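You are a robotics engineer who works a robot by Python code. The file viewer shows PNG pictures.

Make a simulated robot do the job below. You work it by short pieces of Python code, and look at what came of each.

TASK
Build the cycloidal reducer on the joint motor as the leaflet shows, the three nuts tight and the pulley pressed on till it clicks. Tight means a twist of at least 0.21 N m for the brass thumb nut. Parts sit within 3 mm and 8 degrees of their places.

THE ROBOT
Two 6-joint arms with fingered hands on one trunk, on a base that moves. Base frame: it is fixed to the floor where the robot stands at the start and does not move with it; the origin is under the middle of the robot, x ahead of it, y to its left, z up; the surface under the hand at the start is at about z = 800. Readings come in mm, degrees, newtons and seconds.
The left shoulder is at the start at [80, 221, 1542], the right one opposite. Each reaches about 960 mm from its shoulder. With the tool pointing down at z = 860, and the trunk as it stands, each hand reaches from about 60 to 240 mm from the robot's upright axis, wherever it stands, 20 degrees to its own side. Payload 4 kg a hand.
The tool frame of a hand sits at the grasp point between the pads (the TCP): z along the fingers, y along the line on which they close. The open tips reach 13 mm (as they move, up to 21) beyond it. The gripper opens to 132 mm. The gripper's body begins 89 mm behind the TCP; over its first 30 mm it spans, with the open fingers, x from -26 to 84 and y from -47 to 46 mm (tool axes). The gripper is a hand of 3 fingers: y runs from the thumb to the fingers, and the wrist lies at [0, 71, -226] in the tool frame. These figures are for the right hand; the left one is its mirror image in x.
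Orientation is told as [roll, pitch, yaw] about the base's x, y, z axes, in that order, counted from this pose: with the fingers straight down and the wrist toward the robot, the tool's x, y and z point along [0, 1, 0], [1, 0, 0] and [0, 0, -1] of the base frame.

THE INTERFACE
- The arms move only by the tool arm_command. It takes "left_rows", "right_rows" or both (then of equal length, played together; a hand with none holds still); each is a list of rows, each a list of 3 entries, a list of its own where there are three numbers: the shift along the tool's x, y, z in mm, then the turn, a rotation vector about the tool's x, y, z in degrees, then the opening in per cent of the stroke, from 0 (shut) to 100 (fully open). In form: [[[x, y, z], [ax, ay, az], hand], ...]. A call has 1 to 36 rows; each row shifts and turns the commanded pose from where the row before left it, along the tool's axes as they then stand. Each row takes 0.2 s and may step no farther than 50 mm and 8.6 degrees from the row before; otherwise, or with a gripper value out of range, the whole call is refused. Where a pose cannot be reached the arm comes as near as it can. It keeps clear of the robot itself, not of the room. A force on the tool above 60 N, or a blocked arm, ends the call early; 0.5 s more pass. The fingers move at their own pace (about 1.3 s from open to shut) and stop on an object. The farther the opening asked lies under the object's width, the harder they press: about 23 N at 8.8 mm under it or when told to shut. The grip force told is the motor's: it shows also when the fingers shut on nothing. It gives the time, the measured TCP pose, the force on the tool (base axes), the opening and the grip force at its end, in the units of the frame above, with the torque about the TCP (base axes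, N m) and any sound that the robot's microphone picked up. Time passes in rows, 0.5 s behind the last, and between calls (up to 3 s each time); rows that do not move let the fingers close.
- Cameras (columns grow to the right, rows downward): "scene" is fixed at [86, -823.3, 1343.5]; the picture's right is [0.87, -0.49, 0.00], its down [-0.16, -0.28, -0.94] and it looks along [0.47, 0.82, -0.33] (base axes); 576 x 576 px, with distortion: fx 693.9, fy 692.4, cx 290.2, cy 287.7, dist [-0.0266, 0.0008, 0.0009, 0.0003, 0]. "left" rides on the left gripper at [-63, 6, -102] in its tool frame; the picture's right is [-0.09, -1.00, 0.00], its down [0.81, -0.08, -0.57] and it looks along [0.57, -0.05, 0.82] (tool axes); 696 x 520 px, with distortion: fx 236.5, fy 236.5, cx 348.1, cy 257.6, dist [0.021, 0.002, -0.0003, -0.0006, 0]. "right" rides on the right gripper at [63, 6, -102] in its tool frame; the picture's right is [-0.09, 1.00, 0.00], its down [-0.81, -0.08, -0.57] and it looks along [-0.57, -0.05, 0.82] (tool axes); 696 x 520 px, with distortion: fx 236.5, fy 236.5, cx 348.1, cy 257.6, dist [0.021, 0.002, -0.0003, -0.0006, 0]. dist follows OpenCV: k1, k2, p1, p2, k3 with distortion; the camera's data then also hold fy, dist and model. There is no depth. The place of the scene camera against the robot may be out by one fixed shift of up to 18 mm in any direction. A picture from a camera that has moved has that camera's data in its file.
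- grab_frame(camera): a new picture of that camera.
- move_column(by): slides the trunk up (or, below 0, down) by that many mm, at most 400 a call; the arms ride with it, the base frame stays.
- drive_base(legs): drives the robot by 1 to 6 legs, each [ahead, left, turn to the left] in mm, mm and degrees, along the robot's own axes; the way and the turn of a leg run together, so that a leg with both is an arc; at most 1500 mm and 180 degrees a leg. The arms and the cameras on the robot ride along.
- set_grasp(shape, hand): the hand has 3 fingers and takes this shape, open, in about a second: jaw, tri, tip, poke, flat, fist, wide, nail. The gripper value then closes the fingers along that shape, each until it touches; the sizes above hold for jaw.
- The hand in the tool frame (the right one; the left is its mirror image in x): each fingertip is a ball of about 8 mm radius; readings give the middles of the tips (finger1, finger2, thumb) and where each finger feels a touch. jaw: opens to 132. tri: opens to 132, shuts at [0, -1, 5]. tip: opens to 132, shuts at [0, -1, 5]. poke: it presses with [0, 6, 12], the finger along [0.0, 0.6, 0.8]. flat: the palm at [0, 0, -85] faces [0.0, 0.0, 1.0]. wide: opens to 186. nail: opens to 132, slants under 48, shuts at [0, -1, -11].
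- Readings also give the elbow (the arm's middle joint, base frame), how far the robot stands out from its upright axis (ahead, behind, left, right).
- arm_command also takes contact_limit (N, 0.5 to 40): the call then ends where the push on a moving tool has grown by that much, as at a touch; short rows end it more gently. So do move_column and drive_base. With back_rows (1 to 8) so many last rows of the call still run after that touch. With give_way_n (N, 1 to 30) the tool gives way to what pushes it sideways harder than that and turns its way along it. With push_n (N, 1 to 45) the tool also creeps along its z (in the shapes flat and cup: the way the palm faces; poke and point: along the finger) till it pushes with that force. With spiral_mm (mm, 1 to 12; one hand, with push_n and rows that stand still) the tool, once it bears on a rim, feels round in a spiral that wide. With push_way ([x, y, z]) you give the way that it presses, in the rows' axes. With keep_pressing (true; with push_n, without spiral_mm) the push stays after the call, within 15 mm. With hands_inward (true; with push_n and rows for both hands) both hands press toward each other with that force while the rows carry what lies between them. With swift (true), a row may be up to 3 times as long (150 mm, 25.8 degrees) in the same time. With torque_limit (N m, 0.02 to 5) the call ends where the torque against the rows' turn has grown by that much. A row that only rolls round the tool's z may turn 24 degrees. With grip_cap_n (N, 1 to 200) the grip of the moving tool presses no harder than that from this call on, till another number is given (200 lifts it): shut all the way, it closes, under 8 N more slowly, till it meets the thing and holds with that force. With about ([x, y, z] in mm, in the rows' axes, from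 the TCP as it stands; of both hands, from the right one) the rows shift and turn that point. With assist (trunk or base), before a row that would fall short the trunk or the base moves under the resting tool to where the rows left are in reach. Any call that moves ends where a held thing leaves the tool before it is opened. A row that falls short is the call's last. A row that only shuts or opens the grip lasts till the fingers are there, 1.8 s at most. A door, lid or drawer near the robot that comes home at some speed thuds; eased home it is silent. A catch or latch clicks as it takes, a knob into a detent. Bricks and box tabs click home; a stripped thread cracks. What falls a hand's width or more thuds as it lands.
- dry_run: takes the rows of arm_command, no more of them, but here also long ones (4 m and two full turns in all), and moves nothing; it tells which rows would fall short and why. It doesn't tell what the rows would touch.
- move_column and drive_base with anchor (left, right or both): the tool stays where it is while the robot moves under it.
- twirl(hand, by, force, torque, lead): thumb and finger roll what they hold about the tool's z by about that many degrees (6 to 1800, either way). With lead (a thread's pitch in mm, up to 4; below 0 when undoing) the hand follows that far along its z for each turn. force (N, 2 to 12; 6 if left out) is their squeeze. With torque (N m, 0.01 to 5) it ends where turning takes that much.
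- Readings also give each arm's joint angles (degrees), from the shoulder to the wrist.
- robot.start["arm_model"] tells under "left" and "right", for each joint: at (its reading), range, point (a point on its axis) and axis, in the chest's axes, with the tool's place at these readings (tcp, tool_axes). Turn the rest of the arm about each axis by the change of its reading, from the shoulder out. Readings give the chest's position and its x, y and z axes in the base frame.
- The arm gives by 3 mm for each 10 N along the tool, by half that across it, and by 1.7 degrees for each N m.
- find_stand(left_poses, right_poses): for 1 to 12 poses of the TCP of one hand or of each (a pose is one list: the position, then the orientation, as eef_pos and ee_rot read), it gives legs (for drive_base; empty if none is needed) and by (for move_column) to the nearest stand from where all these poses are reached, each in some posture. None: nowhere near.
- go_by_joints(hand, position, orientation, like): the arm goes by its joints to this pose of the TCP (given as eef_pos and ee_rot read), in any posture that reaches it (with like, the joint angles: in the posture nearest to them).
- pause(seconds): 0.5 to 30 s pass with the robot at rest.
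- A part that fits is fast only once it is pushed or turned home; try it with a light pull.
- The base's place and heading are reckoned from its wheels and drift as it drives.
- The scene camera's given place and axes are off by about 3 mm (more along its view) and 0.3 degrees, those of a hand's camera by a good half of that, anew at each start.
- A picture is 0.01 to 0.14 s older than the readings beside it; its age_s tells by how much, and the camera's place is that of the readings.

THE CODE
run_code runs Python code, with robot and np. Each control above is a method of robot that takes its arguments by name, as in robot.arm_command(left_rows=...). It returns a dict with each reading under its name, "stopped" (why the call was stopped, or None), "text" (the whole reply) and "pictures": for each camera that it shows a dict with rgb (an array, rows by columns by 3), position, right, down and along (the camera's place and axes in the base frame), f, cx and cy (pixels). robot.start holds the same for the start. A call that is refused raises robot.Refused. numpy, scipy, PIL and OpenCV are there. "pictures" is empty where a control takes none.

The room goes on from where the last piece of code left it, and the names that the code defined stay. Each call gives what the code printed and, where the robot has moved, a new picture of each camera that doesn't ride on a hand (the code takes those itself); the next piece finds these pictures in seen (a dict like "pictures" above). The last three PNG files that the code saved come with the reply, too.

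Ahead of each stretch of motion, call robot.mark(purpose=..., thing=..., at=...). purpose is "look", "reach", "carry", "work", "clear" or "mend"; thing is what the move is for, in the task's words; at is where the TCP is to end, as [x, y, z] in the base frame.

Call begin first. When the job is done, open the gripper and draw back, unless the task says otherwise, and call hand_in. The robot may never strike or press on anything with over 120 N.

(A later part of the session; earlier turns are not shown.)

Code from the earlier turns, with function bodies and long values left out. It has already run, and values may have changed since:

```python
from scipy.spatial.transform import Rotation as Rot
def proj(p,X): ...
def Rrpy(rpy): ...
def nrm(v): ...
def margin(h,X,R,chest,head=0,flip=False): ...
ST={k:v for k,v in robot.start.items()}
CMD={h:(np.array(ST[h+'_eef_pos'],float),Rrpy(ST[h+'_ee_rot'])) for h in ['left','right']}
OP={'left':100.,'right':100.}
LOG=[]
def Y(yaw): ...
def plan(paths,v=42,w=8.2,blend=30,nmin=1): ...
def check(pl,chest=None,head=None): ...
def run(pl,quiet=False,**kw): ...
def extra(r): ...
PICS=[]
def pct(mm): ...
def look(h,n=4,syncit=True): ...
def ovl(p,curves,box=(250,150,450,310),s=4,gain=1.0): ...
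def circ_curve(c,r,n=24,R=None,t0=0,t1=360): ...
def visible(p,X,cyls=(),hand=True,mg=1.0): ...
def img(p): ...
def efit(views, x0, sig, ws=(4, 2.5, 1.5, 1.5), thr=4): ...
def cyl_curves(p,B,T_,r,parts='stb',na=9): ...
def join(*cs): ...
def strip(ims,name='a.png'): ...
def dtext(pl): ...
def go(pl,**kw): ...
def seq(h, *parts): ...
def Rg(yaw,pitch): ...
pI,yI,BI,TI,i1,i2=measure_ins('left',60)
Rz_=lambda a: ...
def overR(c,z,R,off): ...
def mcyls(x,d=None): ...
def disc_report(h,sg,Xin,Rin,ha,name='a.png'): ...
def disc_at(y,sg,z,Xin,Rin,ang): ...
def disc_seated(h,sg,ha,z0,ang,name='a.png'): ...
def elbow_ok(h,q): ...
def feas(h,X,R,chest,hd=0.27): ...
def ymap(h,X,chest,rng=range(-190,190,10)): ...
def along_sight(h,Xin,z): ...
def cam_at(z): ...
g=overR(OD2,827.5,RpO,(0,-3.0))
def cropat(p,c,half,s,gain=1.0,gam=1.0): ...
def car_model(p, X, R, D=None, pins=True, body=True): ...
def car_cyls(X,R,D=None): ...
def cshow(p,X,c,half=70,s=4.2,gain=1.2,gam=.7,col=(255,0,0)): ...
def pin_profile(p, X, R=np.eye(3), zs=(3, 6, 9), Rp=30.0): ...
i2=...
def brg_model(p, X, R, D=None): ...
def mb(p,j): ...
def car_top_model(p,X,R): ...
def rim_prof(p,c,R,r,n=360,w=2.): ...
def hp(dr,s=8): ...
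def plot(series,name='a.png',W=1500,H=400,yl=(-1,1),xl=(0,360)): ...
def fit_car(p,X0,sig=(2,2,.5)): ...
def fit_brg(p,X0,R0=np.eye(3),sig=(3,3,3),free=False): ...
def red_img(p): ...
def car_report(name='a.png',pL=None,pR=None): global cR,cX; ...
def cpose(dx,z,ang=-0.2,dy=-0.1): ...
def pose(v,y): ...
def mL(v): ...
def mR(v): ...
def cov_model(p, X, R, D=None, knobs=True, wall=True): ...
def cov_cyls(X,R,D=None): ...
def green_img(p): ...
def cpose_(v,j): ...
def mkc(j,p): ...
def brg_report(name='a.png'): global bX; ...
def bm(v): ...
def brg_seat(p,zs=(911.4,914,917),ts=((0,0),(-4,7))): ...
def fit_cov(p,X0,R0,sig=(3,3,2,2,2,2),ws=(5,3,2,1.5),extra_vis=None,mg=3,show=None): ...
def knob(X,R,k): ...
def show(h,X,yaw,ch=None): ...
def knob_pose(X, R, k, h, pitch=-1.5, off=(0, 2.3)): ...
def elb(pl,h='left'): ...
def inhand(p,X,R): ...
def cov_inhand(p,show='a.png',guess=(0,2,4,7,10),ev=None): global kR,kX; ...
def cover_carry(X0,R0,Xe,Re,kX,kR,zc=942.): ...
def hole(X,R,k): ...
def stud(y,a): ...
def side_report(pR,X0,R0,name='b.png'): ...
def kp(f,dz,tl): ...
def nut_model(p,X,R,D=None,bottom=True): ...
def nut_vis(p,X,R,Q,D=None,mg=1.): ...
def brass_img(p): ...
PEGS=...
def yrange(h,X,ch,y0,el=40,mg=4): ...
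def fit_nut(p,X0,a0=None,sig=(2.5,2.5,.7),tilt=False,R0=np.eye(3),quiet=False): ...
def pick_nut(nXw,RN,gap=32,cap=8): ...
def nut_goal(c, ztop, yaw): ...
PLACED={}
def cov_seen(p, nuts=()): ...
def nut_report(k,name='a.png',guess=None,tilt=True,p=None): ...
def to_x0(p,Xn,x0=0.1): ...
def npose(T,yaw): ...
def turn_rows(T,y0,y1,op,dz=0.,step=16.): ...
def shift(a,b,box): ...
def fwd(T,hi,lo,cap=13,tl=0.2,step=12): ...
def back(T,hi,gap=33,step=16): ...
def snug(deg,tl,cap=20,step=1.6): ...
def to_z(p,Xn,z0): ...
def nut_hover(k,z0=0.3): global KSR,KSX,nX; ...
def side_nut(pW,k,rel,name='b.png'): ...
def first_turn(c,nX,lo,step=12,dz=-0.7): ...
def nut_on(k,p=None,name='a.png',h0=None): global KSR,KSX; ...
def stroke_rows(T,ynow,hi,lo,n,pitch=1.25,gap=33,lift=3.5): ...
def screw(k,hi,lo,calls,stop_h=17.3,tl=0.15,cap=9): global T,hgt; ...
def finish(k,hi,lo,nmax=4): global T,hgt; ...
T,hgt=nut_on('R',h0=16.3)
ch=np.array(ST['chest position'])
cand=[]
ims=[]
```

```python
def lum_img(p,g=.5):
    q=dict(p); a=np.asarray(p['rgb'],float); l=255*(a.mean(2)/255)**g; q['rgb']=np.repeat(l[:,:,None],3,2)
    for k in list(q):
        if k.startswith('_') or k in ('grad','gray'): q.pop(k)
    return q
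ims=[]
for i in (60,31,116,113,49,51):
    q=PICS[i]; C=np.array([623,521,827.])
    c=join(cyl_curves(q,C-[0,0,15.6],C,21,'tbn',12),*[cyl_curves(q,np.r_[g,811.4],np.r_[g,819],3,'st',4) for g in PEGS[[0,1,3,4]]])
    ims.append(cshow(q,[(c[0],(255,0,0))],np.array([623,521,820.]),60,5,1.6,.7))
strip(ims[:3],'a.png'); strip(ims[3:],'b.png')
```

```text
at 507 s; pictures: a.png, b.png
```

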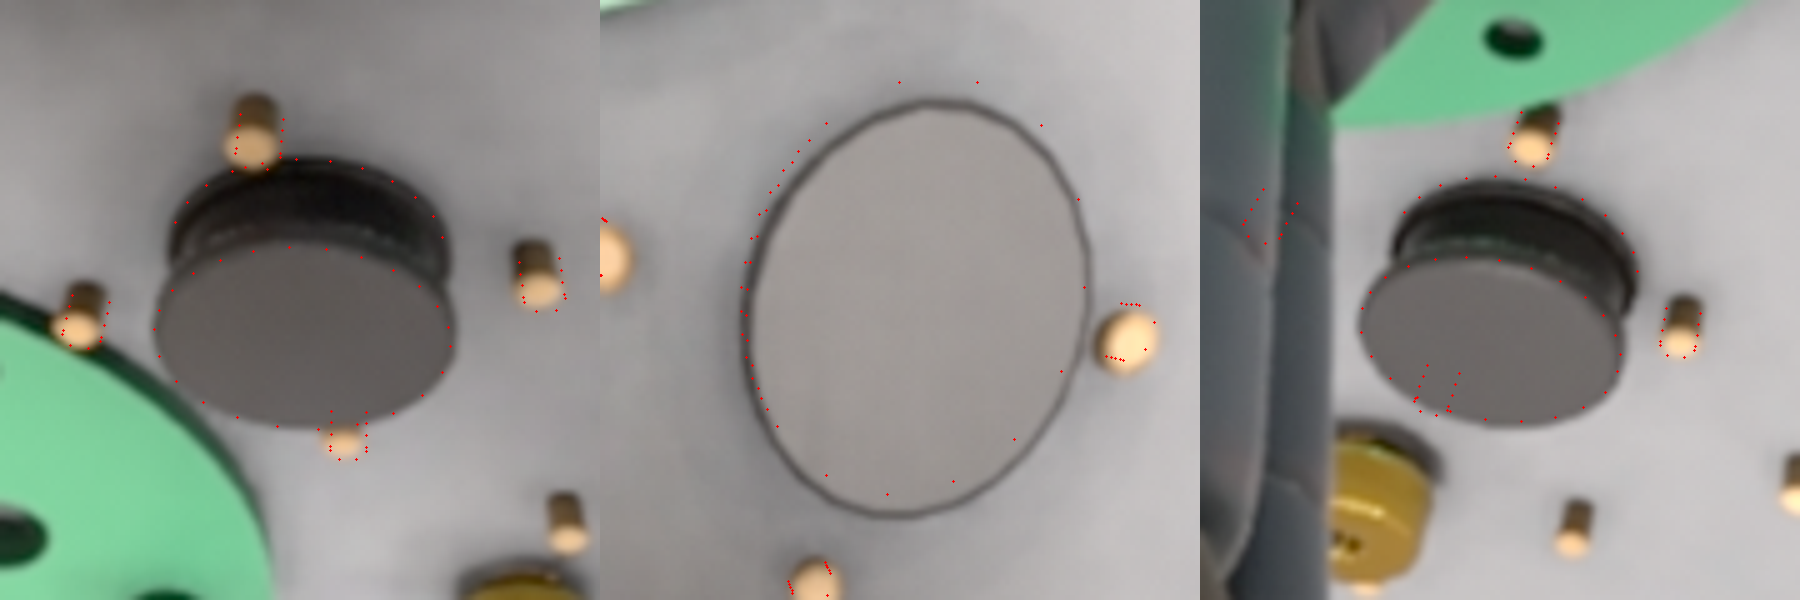

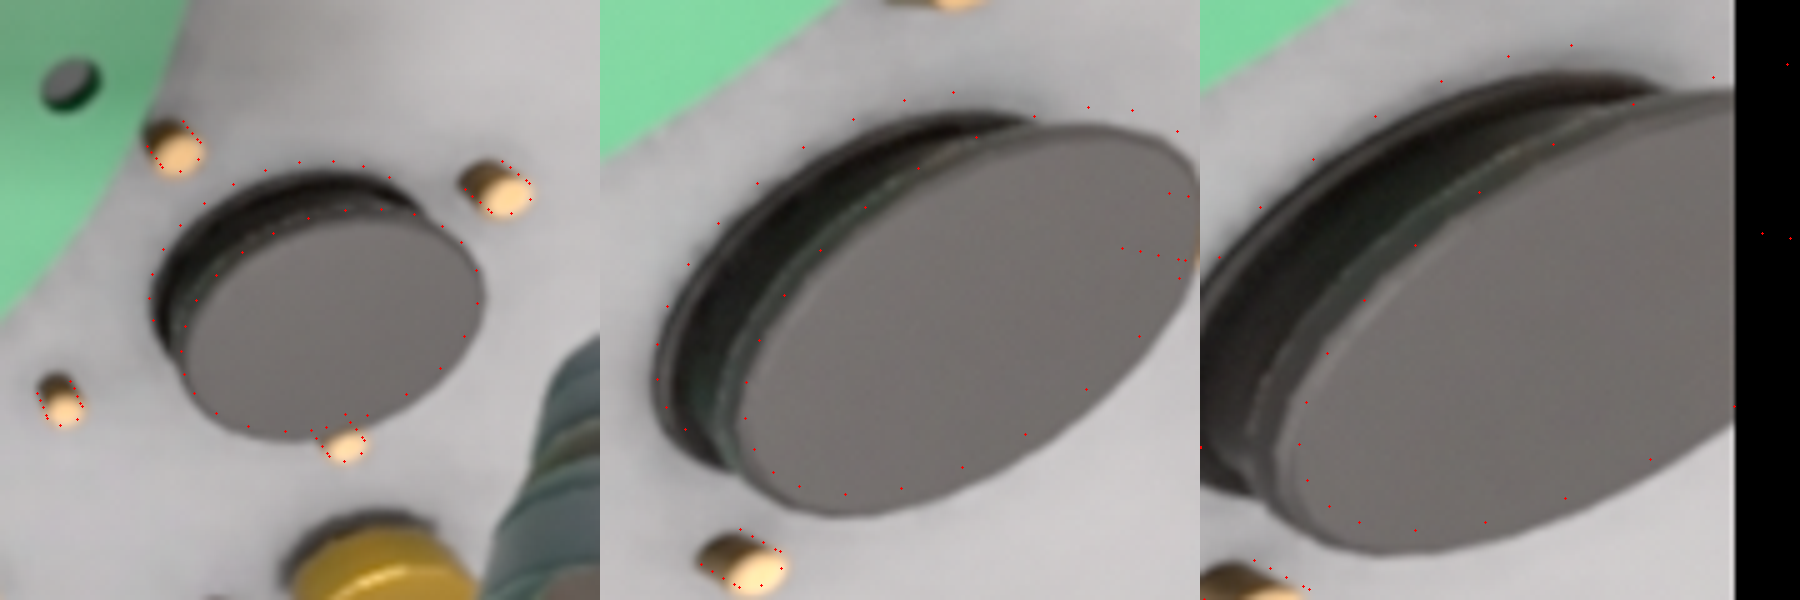

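```python
def peg_clear(C,pegs,yaw,gap=50,r=21.3):
    R=Y(yaw); out=[]
    fy=np.sqrt((r+8)**2-144); y0=((r+8)-fy)/2
    T0=np.r_[C[:2],0]-R@[0,y0,0]
    for sx,ya,yb in ((12,y0+fy,gap/2+8),(-12,y0+fy,gap/2+8),(0,y0-r-8,-gap/2-8)):
        P=np.array([(T0+R@[sx,y,0])[:2] for y in np.linspace(ya,yb,6)])
        out.append(round(float(np.linalg.norm(P[:,None]-pegs[None],axis=2).min()),1))
    return out
for y in list(range(0,130,5)): print(y,peg_clear(np.array([623,521.]),PEGS,y))
for l in LOG:
    if l.get('stopped') and 'torque' not in l['stopped'] and 'force' not in l['stopped']:
        print(l['time_s'],l['stopped'][:200],l.get('left_joint angles'),l.get('left_elbow'),l.get('right_elbow'),l.get('chest position'))
es=[]
for l in LOG:
    if 'left_eef_pos' in l and 'chest position' in l:
        m,q=margin('left',np.array(l['left_eef_pos']),Rrpy(l['left_ee_rot']),np.array(l['chest position']),.3)
        if q is not None: es.append((round(elbow_ok('left',q)),l['time_s']))
print(sorted(es)[:15])
```

```text
0 [21.4, 6.4, 24.7]
5 [18.8, 9.0, 22.2]
10 [16.3, 11.5, 19.6]
15 [13.8, 14.0, 17.0]
20 [11.4, 16.6, 14.3]
25 [8.9, 19.0, 11.4]
30 [6.3, 21.5, 8.5]
35 [3.6, 23.9, 5.5]
40 [2.4, 24.7, 2.6]
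45 [4.1, 21.8, 1.1]
50 [6.8, 18.9, 3.8]
55 [9.7, 15.9, 6.7]
60 [12.7, 13.0, 9.7]
65 [15.6, 10.0, 12.6]
70 [18.6, 7.1, 15.4]
75 [21.5, 4.4, 18.1]
80 [24.4, 2.4, 20.7]
85 [22.5, 3.4, 23.2]
90 [20.1, 6.0, 25.8]
95 [17.7, 8.7, 24.6]
100 [15.2, 11.2, 22.2]
105 [12.5, 13.6, 19.8]
110 [9.9, 16.0, 17.3]
115 [7.8, 18.6, 14.8]
120 [6.7, 21.1, 12.3]
125 [7.1, 23.7, 9.8]
187.5 stopped in row 9 (right hand): the held thing left the tool; the commanded pose is now the measured one [-52.7, 24.1, 0.0, 62.6, 36.5, -70.4, 109.8] [532.1, 462.8, 1215.2] [497.9, 121.6, 1173.5] [341.8, 388.4, 1541.4]
[(3, 49.8), (15, 70.4), (18, 72.7), (22, 208.2), (22, 209.1), (22, 210.0), (23, 192.4), (23, 193.3), (23, 194.8), (23, 199.9), (23, 201.0), (23, 202.8), (24, 197.3), (24, 206.2), (31, 53.2)]
at 507 s; pictures: none, as the robot has not moved
```

```python
X,R=CMD['left']; RP=Rg(105,-1.0); XH=overR((626,520.5),858,RP,(0,1.3))
pl=seq('left',('grip',pct(34)),('path',[(X+[0,0,42],R,pct(36)),((685,260,968),Rg(75,-1),pct(50)),(XH+[2,-14,45],RP,pct(54)),(XH,RP,pct(54))],dict(v=40,blend=28)))
check(pl); print(elb(pl))
robot.mark(purpose='reach',thing='black pulley',at=[round(v) for v in XH])
r=go(pl)
p=look('left',6)
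def pul_model(p,X,R=np.eye(3),r=21.3,h=15.6,bottom=True):
    return cyl_curves(p,X-R[:,2]*h,X,r,'tbn' if bottom else 'tn',22)
C=np.array([626,520.5,827.])
c=join(pul_model(p,C),*[cyl_curves(p,np.r_[g+[3,-.5],811.4],np.r_[g+[3,-.5],819],3,'st',4) for g in PEGS[[0,1,3,4]]])
cshow(p,[(c[0],(255,0,0))],C-[0,0,7],100,5,1.6,.7).save('a.png')
```

```text
left 17 margins [27, 23, 19, 20, 21, 23, 25, 28, 29, 31, 32, 33, 32, 31, 31, 31, 32] end q [ 15.68 -25.54 104.5   39.4  -82.2   82.43]
[213, 208, 193, 171, 151, 135, 123, 114, 107, 102, 96, 88, 74, 50, 27, 20, 24]
left pos [630.6 516.3 857.1] rot [-0.1, -0.8, 104.6] d(cmd) [ 4.24 -2.87 -0.9 ] [-0.17 -0.15 -0.4 ] F [0.3, 0.3, -0.2] T [0.0, -0.01, 0.0] gap 53.2 grip 0.1
t 513.1 stopped None chest [340.9, 309.9, 1540.3]
  > left joints allow a turn about the tool's z of: [60.0, -60.0]
at 513 s; pictures: scene, a.png
```

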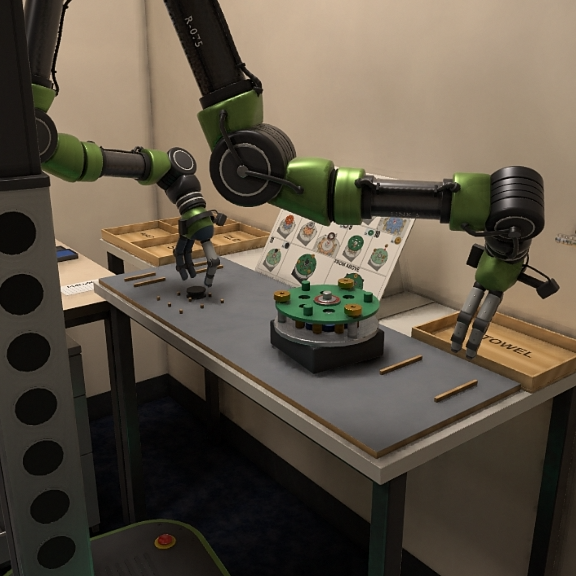

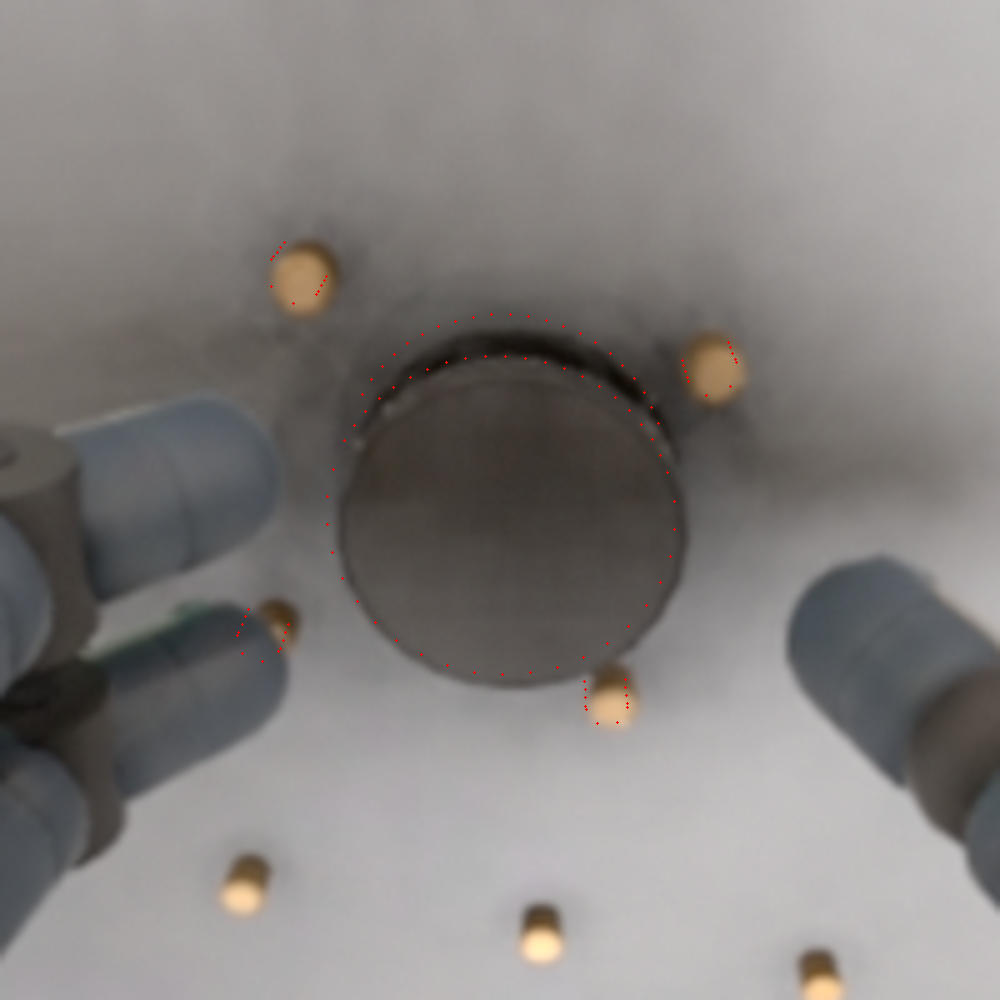

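```python
q=p
def m_peg(v):
    return join(*[circ_curve(np.r_[np.array([620,500])+Rz_(v[3])[:2,:2]@(g-[620,500])+v[:2],819+v[2]],3,10) for g in PEGS[[0,1,4,6,7]]])
qb=brass_img(p)
v,inf=efit([(qb,m_peg,lambda v,Q:visible(p,Q))],[2.5,-1,0,0],(3,3,2,1),ws=(4,2.5,1.5,1.5)); print('pegs',v,inf['n'],inf['med'],inf['sd'])
pegs=np.array([np.array([620,500])+Rz_(v[3])[:2,:2]@(g-[620,500])+v[:2] for g in PEGS]); dzb=v[2]
def m_pul(u):
    X=np.array([u[0],u[1],827+dzb]); return cyl_curves(p,X-[0,0,u[3]],X,u[2],'tb',30)
u,inf2=efit([(p,m_pul,lambda v,Q:visible(p,Q))],[624,519,21.3,15.6],(3,3,1,1.5),ws=(4,2.5,1.5,1.5)); print('pulley',u,inf2['n'],inf2['med'],inf2['sd'])
cshow(p,[(m_pul(u)[0],(255,0,0)),(m_peg(v)[0],(0,0,255))],C-[0,0,7],100,5,1.6,.7).save('a.png')
for y in (98,101,103,105,107,110): print(y,peg_clear(u[:2],pegs,y,53))
print(p['X'],p['Xm'],p['Xc'])
```

```text
pegs [ 3.04 -1.47 -0.54  0.54] 50 0.26 [0.14 0.08 0.22 0.08]
pulley [624.3  518.58  21.75  15.69] 60 0.12 [0.11 0.07 0.07 0.63]
98 [14.8, 11.6, 25.3]
101 [13.2, 13.1, 23.9]
103 [12.1, 14.1, 22.9]
105 [11.0, 15.1, 21.9]
107 [9.8, 16.0, 20.9]
110 [8.2, 17.5, 19.4]
[630.71 516.65 857.29] [630.6 516.3 857.1] [630.82 517.   857.49]
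at 513 s; pictures: a.png
```

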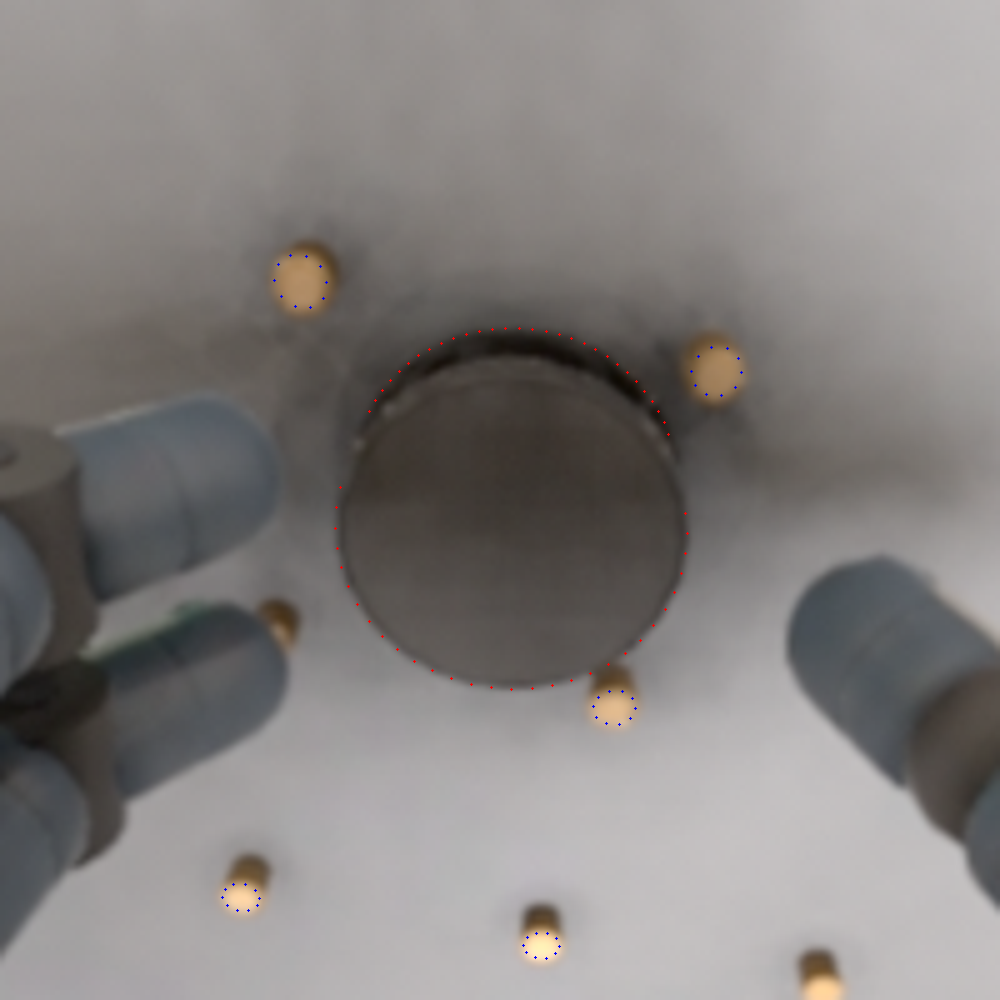

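```python
PC=np.array([u[0],u[1],827+dzb]); RP=Rg(101.5,-1.0); XP=overR(PC[:2],825.6,RP,(0,1.3))
pl=plan({'left':[(XP+[0,0,17],RP,pct(53)),(XP,RP,pct(53))]},v=7,blend=5)
robot.mark(purpose='reach',thing='black pulley',at=[round(v) for v in XP])
r=go(pl,contact_limit=3)
p=look('left',6)
def fit_pul(p,X0,sig=(3,3,1.5),r=21.7,h=15.7,tilt=False,name=None,R0=np.eye(3)):
    pose=lambda v:(v[:3],(Rot.from_rotvec(np.radians([v[3],v[4],0])).as_matrix() if tilt else np.eye(3))@R0)
    def m(v):
        X,R=pose(v); return cyl_curves(p,X-R[:,2]*h,X,r,'tb',30)
    v,inf=efit([(p,m,lambda v,Q:visible(p,Q,mg=0.))],np.r_[X0,[0,0] if tilt else []],np.r_[sig,[3,3] if tilt else []],ws=(5,3,2,1.5))
    X,R=pose(v); print('pulley',v,inf['n'],inf['med'],'in tool',p['R'].T@(X-p['X']),'axis',np.round(p['R'].T@R[:,2],3))
    im=cshow(p,[(m(v)[0][inf['D'][0][0]],(255,0,0))],X-[0,0,5],100,4.5,1.6,.7)
    if name: im.save(name)
    return X,R,im
Xp,Rp,im=fit_pul(p,PC,name='a.png'); print(ST['left_fingertips'],ST.get('left_touch'))
```

```text
left pos [623.4 519.3 827.1] rot [-0.1, -0.8, 101.3] d(cmd) [0. 0. 0.] [0. 0. 0.] F [-1.0, 1.1, 3.8] T [-0.09, 0.01, -0.07] gap 52.5 grip 0.0
t 515.4 stopped stopped in row 7 (left hand): the force on the tool changed by as much as was asked; the commanded pose now lies on the row's line, as far along as the tool got chest [340.6, 310.0, 1540.3]
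  > left joints allow a turn about the tool's z of: [80.0, -60.0]
  > stopped in row 7 (left hand): the force on the tool changed by as much as was asked; the commanded pose now lies on the row's line, as far along as the tool got
pulley [623.52 519.23 827.14] 58 0.12 in tool [ 0.76 -0.23 -0.25] axis [-0.    0.01 -1.  ]
[[-12.6, 33.4, 4.6], [12.2, 34.0, 5.3], [0.0, -35.3, 4.2]] [None, None, [0.3, -38.1, 13.9]]
at 515 s; pictures: scene, a.png
```

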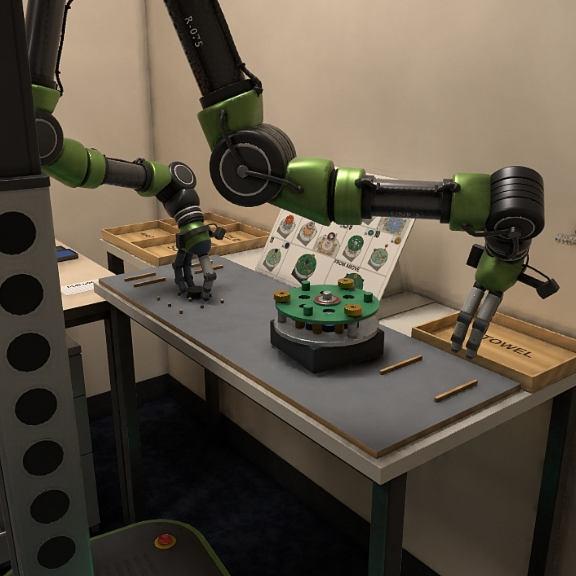

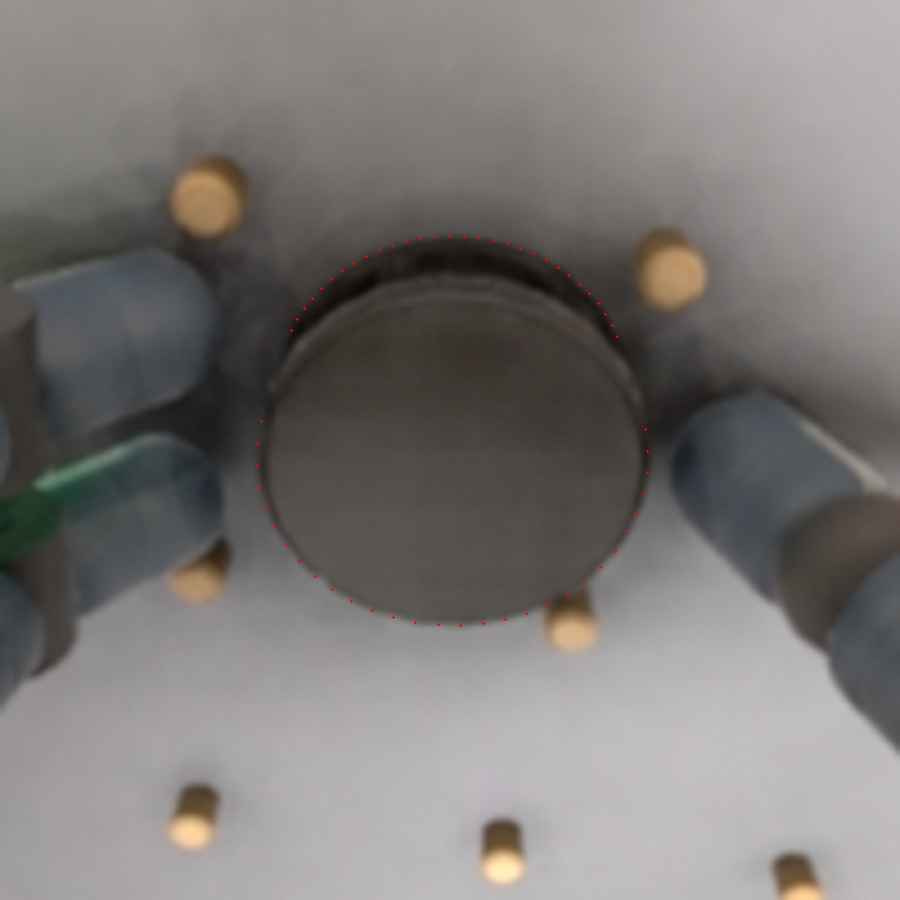

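```python
X,R=CMD['left']
r=run({'left':[(X,R,OP['left']),(X,R,0.)]},push_n=1.5,grip_cap_n=10); extra(r)
p=look('left',6); Xp,Rp,im=fit_pul(p,p['X']+p['R']@[0,1,-.3],tilt=True,name='a.png'); print(ST['left_fingertips'],ST.get('left_touch'))
```

```text
left pos [623.4 519.2 826.7] rot [-0.2, -0.8, 101.3] d(cmd) [0. 0. 0.] [0. 0. 0.] F [-0.5, 0.6, 3.3] T [-0.07, -0.03, 0.01] gap 33.6 grip 10.5
t 517.9 stopped None chest [340.5, 309.8, 1540.3]
  > left joints allow a turn about the tool's z of: [80.0, -60.0]
pulley [623.34 519.85 828.3    2.     3.58] 47 0.17 in tool [ 0.81  0.55 -1.82] axis [-0.06 -0.03 -1.  ]
[[-12.3, 23.4, 5.2], [12.0, 24.1, 5.1], [-0.6, -25.2, 3.4]] [[-8.6, 20.2, 2.3], [9.5, 19.8, 3.6], [-0.3, -22.0, 5.1]]
at 518 s; pictures: scene, a.png
```

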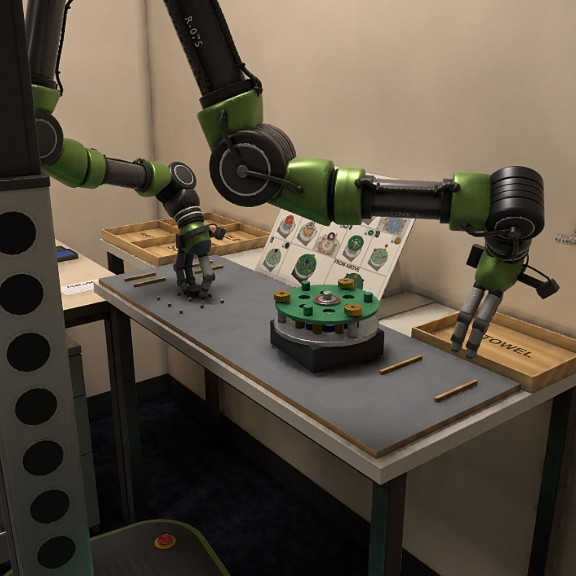

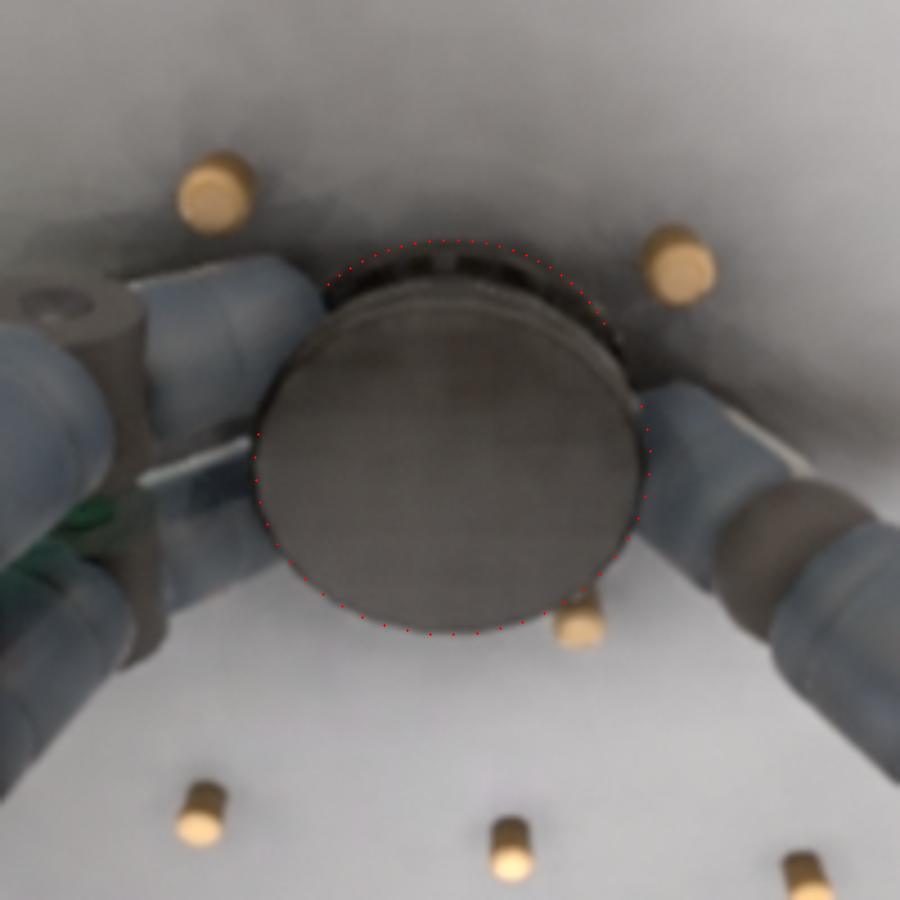

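```python
X,R=CMD['left']; pX=np.array([0,0.8,-0.8])
XS=np.array([719.2,133.6,949.5])-R@pX
pl=plan({'left':[(X+[0,0,45],R,0.),((660,400,965),R,0.),(XS+[-4,22,22],R,0.),(XS,R,0.)]},v=34,blend=28)
check(pl); print(elb(pl))
robot.mark(purpose='carry',thing='black pulley',at=[719,133,930])
r=go(pl,grip_cap_n=10)
p=look('left',8); Xp,Rp,im=fit_pul(p,p['X']+p['R']@[0,1,-.8],tilt=True); print(ST['left_fingertips'],ST.get('left_touch'))
Xc,Rc,H,inf,Q=cov_seen(p,list(PLACED.values())); print('cover',Xc,inf['n'],inf['med'],'pulley-cover',Xp-Xc)
strip([im,ovl(p,[(Q,(255,0,0))],(60,0,636,440),2.05,1.2)],'a.png')
pW=look('right',10); cshow(pW,[],Xc+[0,0,22],50,10,1.4,.7).save('b.png')
```

```text
left 16 margins [32, 29, 31, 32, 29, 27, 27, 29, 32, 35, 34, 31, 28, 26, 26, 26] end q [-49.     9.12  86.83  20.92 -62.44 145.92]
[26, 24, 39, 55, 73, 84, 93, 100, 104, 107, 110, 113, 117, 124, 129, 131]
left pos [720.5 134.4 945.6] rot [0.0, -1.0, 101.2] d(cmd) [ 1.14  1.57 -3.09] [ 0.12  0.16 -0.09] F [0.3, -0.5, -0.7] T [0.03, -0.01, 0.02] gap 33.0 grip 9.9
t 521.9 stopped None chest [341.5, 309.0, 1539.4]
  > left joints allow a turn about the tool's z of: [100.0, -20.0]
pulley [721.56 135.54 949.21   0.08   5.2 ] 50 0.4 in tool [-1.43  0.97 -3.61] axis [-0.09 -0.   -1.  ]
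[[-12.0, 23.4, 4.9], [12.0, 24.1, 5.1], [-0.6, -25.2, 3.4]] [[-9.1, 20.7, 4.4], [9.7, 20.3, 3.6], [0.6, -19.4, 2.0]]
cover [718.34 134.09 906.48] 197 0.15 pulley-cover [ 3.22  1.46 42.74]
at 522 s; pictures: scene, a.png, b.png
```

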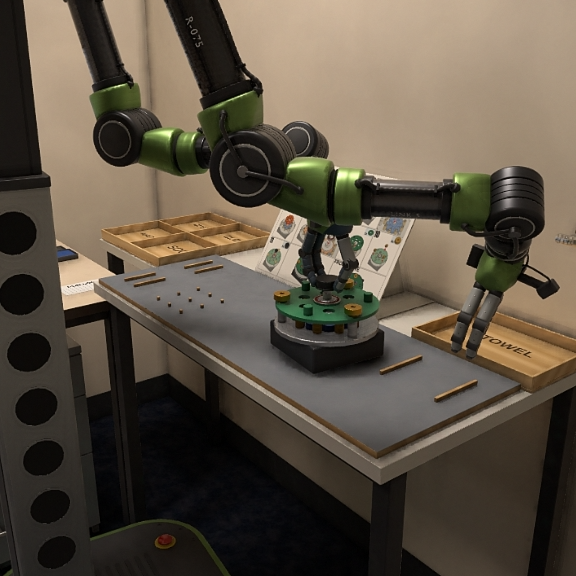

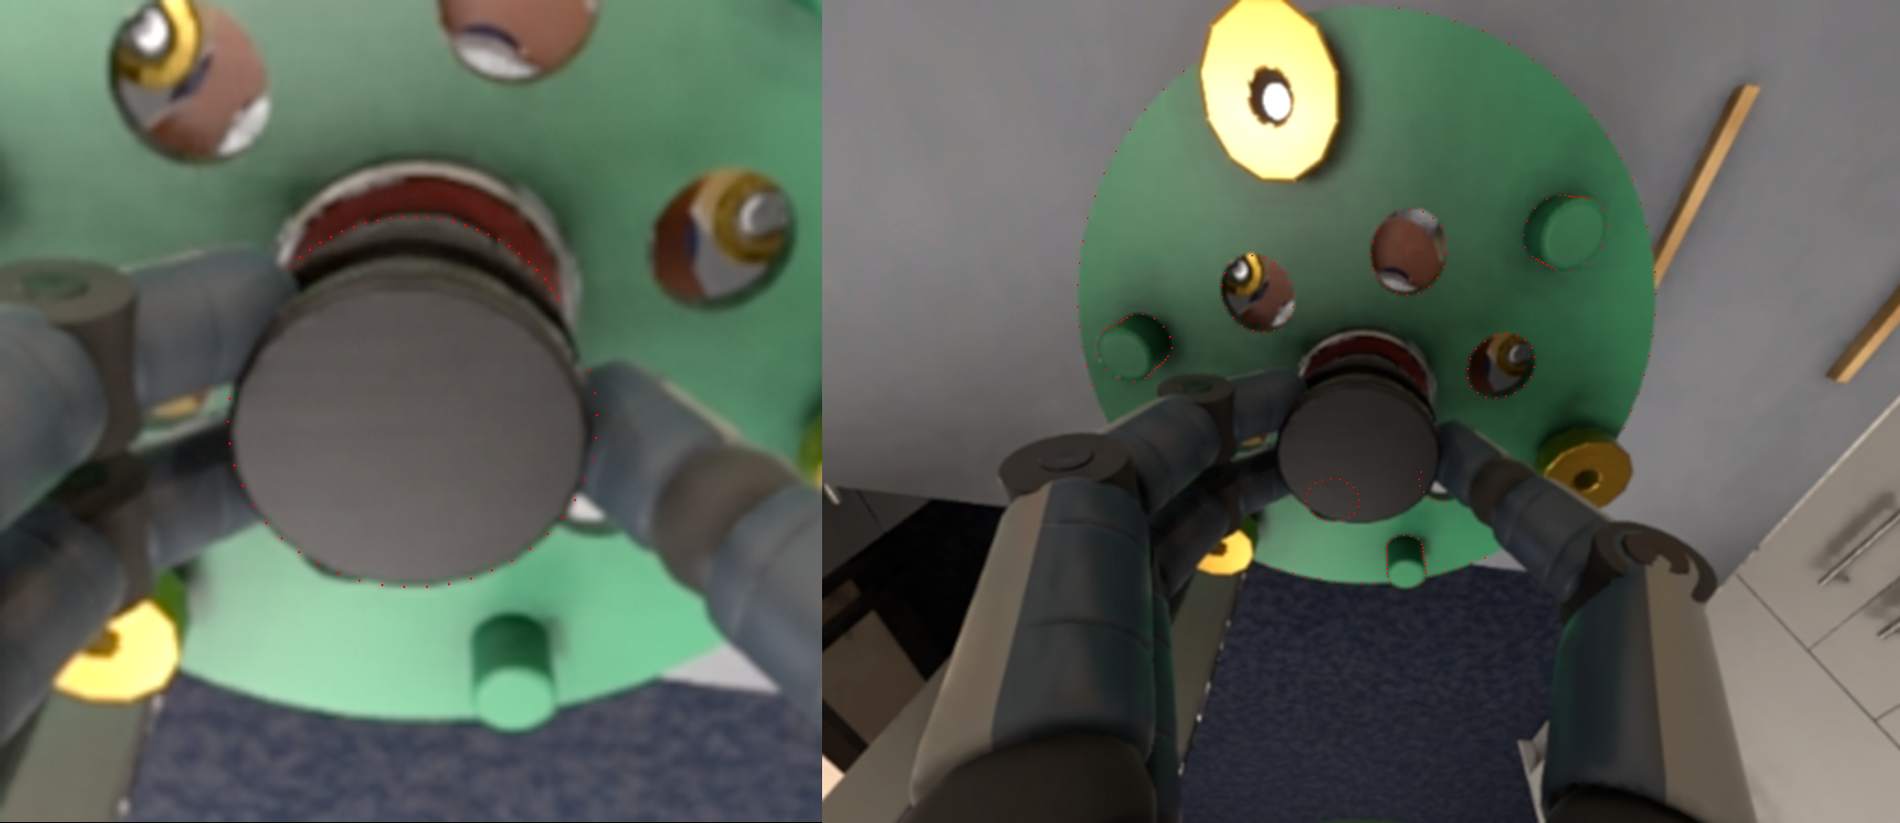

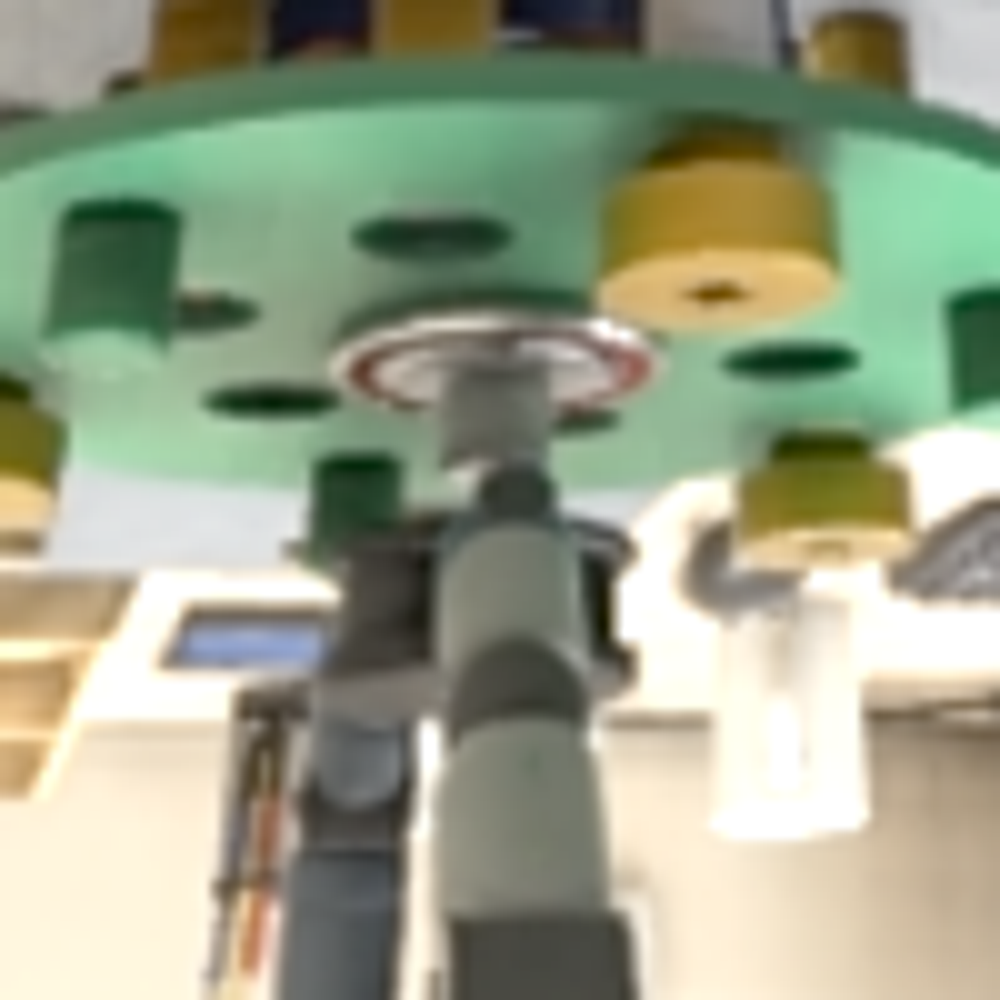

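```python
pH=p
Lp=[q for q in PICS if q['h']=='left' and q['t']>512]
print([(q['t']) for q in Lp])
ims=[cshow(q,[],q['X']+q['R']@[0,1,5],62,7.5,2.2,.8) for q in (Lp[1],pH)]
strip(ims,'a.png')
pW=look('right',24); im=cshow(pW,[],Xc+[0,0,25],26,20,1.7,.7); im.save('b.png')
```

```text
[513.1, 515.4, 517.9, 521.9]
at 522 s; pictures: a.png, b.png
```

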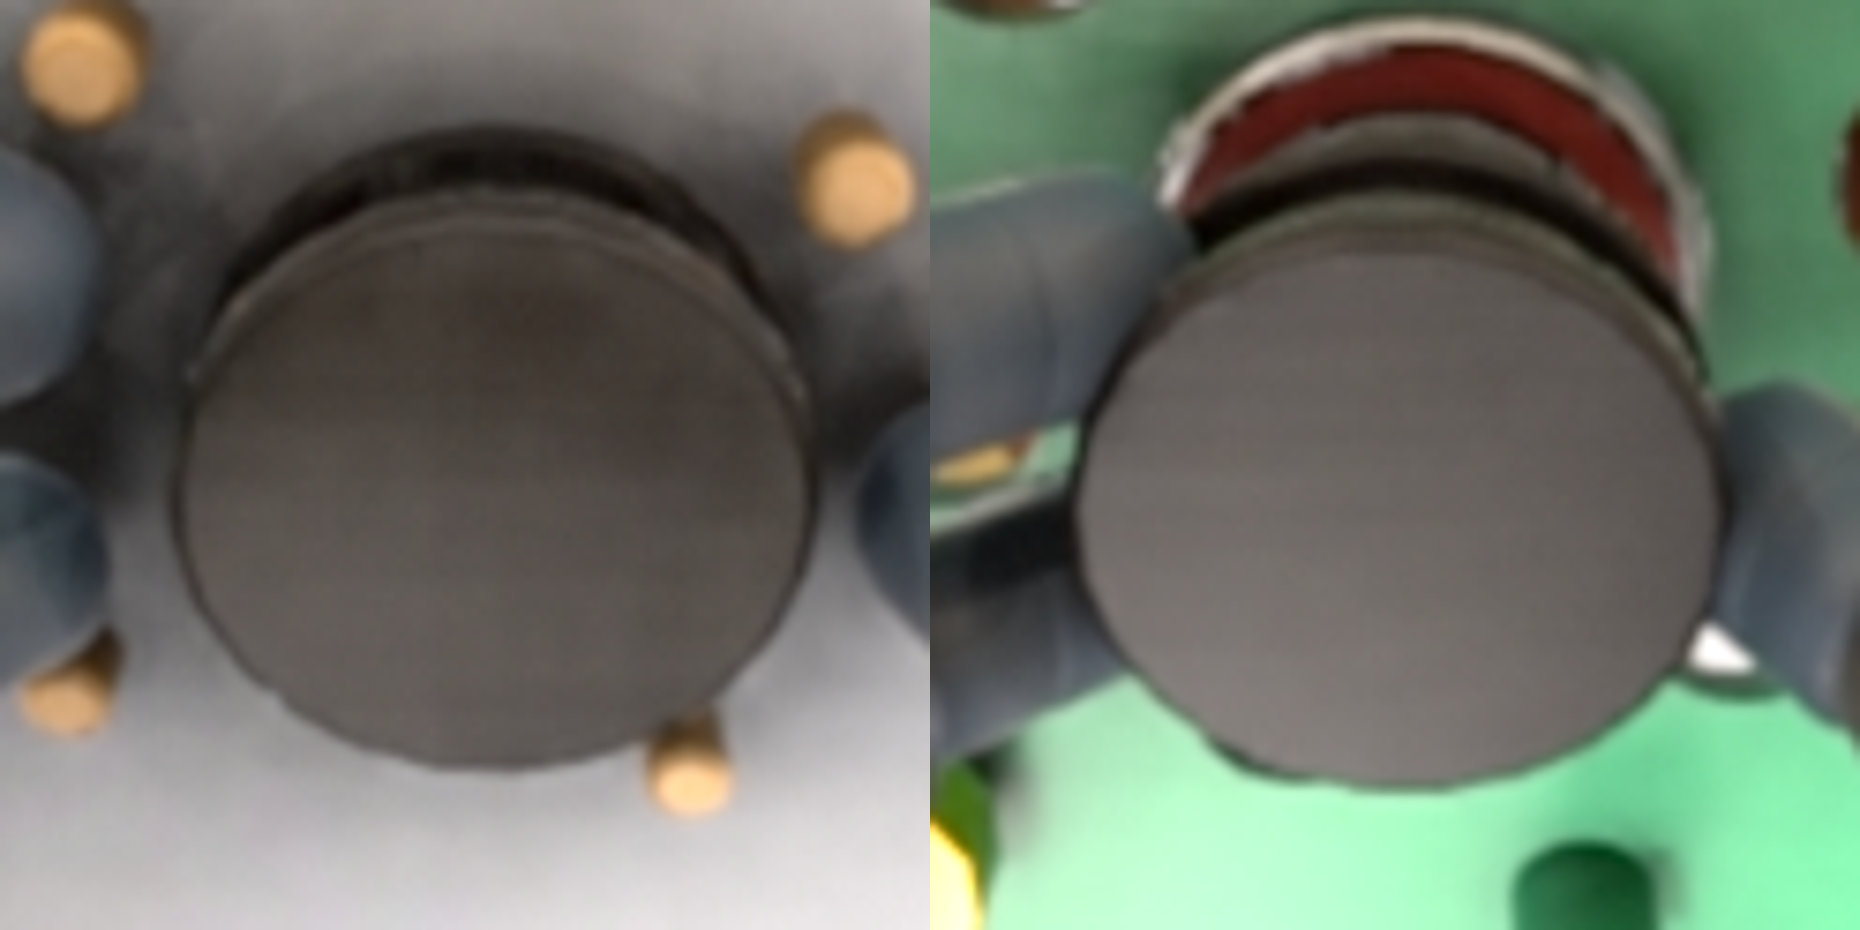

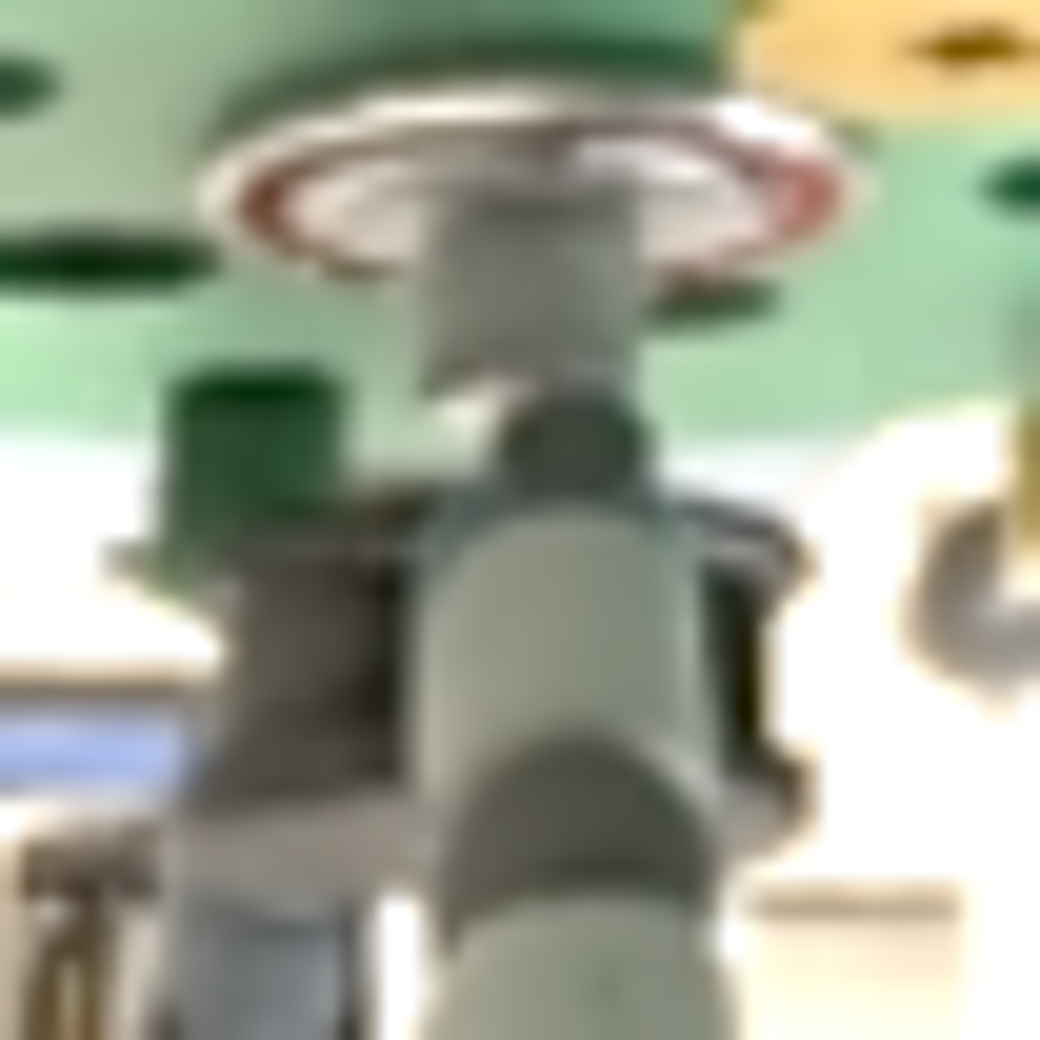

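```python
def dark_img(p,g=.5,k=3.):
    q=dict(p); a=img(p).mean(-1); l=k*16*np.sqrt(np.minimum(a,110)); q['f32']=np.repeat(l[:,:,None],3,2).astype(np.float32)/1.7; q.pop('g',None); return q
def arc_(p,X,R,r,z,a0,a1,n):
    ax=R[:,2]; v=p['position']-X; v=v-ax*(v@ax); e1=nrm(v); e2=np.cross(ax,e1); t=np.radians(np.linspace(a0,a1,n))
    return X+ax*z+r*(np.outer(np.cos(t),e1)+np.outer(np.sin(t),e2)),np.outer(-np.sin(t),e1)+np.outer(np.cos(t),e2)
def pm(p,X,R,G):
    r,r1,zc,zl,zb=G
    return join(arc_(p,X,R,r1,0,-105,105,30),arc_(p,X,R,r,-zc,128,232,24),arc_(p,X,R,r,-zl,-45,45,16),arc_(p,X,R,r,-zb,-38,45,16))
# radial profiles
import matplotlib
for q in (Lp[1],pH):
    X0=q['X']+q['R']@[0.7,0,-.3]
    print(q['t'])
    a=img(q).mean(-1); c0=proj(q,X0[None])[0]
    print(c0,[int(a[int(c0[1])+d,int(round(c0[0]))-1:int(round(c0[0]))+2].mean()) for d in range(-52,-26)])
    print([int(a[int(c0[1])+d,int(round(c0[0]))-1:int(round(c0[0]))+2].mean()) for d in range(30,48)])
G0=np.array([21.7,20.8,.9,3.3,12.5])
q=Lp[1]; X0=np.array([623.5,519.2,827.1])
g,inf=efit([(dark_img(q),lambda v:pm(q,np.r_[v[:2],827.1],np.eye(3),v[2:]),lambda v,Q:visible(q,Q,mg=0.))],np.r_[X0[:2],G0],(2,2,.5,.5,.3,1,1.5),ws=(2,1.5,1.2,1.2),thr=2)
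print(g,inf['n'],inf['med'],inf['sd']); G=g[2:]
i1=cshow(q,[(pm(q,np.r_[g[:2],827.1],np.eye(3),G)[0],(255,0,0))],q['X']+q['R']@[0,1,5],62,7.5,2.2,.8)
print('in tool (level)',q['R'].T@(np.r_[g[:2],827.1]-q['X']))
def fit_pul2(p,X0,t0=(0,0),sig=(2,2,2,3,3)):
    pose=lambda v:(v[:3],Rot.from_rotvec(np.radians([v[3],v[4],0])).as_matrix())
    v,inf=efit([(dark_img(p),lambda v:pm(p,*pose(v),G),lambda v,Q:visible(p,Q,mg=0.))],np.r_[X0,t0],sig,ws=(2.5,1.8,1.2,1.2),thr=2)
    X,R=pose(v); print('pulley',v,inf['n'],inf['med'],inf['sd'],'in tool',p['R'].T@(X-p['X']))
    return X,R,cshow(p,[(pm(p,X,R,G)[0][inf['D'][0][0]],(255,0,0))],p['X']+p['R']@[0,1,5],62,7.5,2.2,.8)
Xp,Rp,i2=fit_pul2(pH,pH['X']+pH['R']@[0.2,0.9,-2])
strip([i1,i2],'a.png')
```

```text
Traceback (most recent call last):
  File "code195", line 10, in <module>
    import matplotlib
ModuleNotFoundError: No module named 'matplotlib'
at 522 s; pictures: none, as the robot has not moved
```

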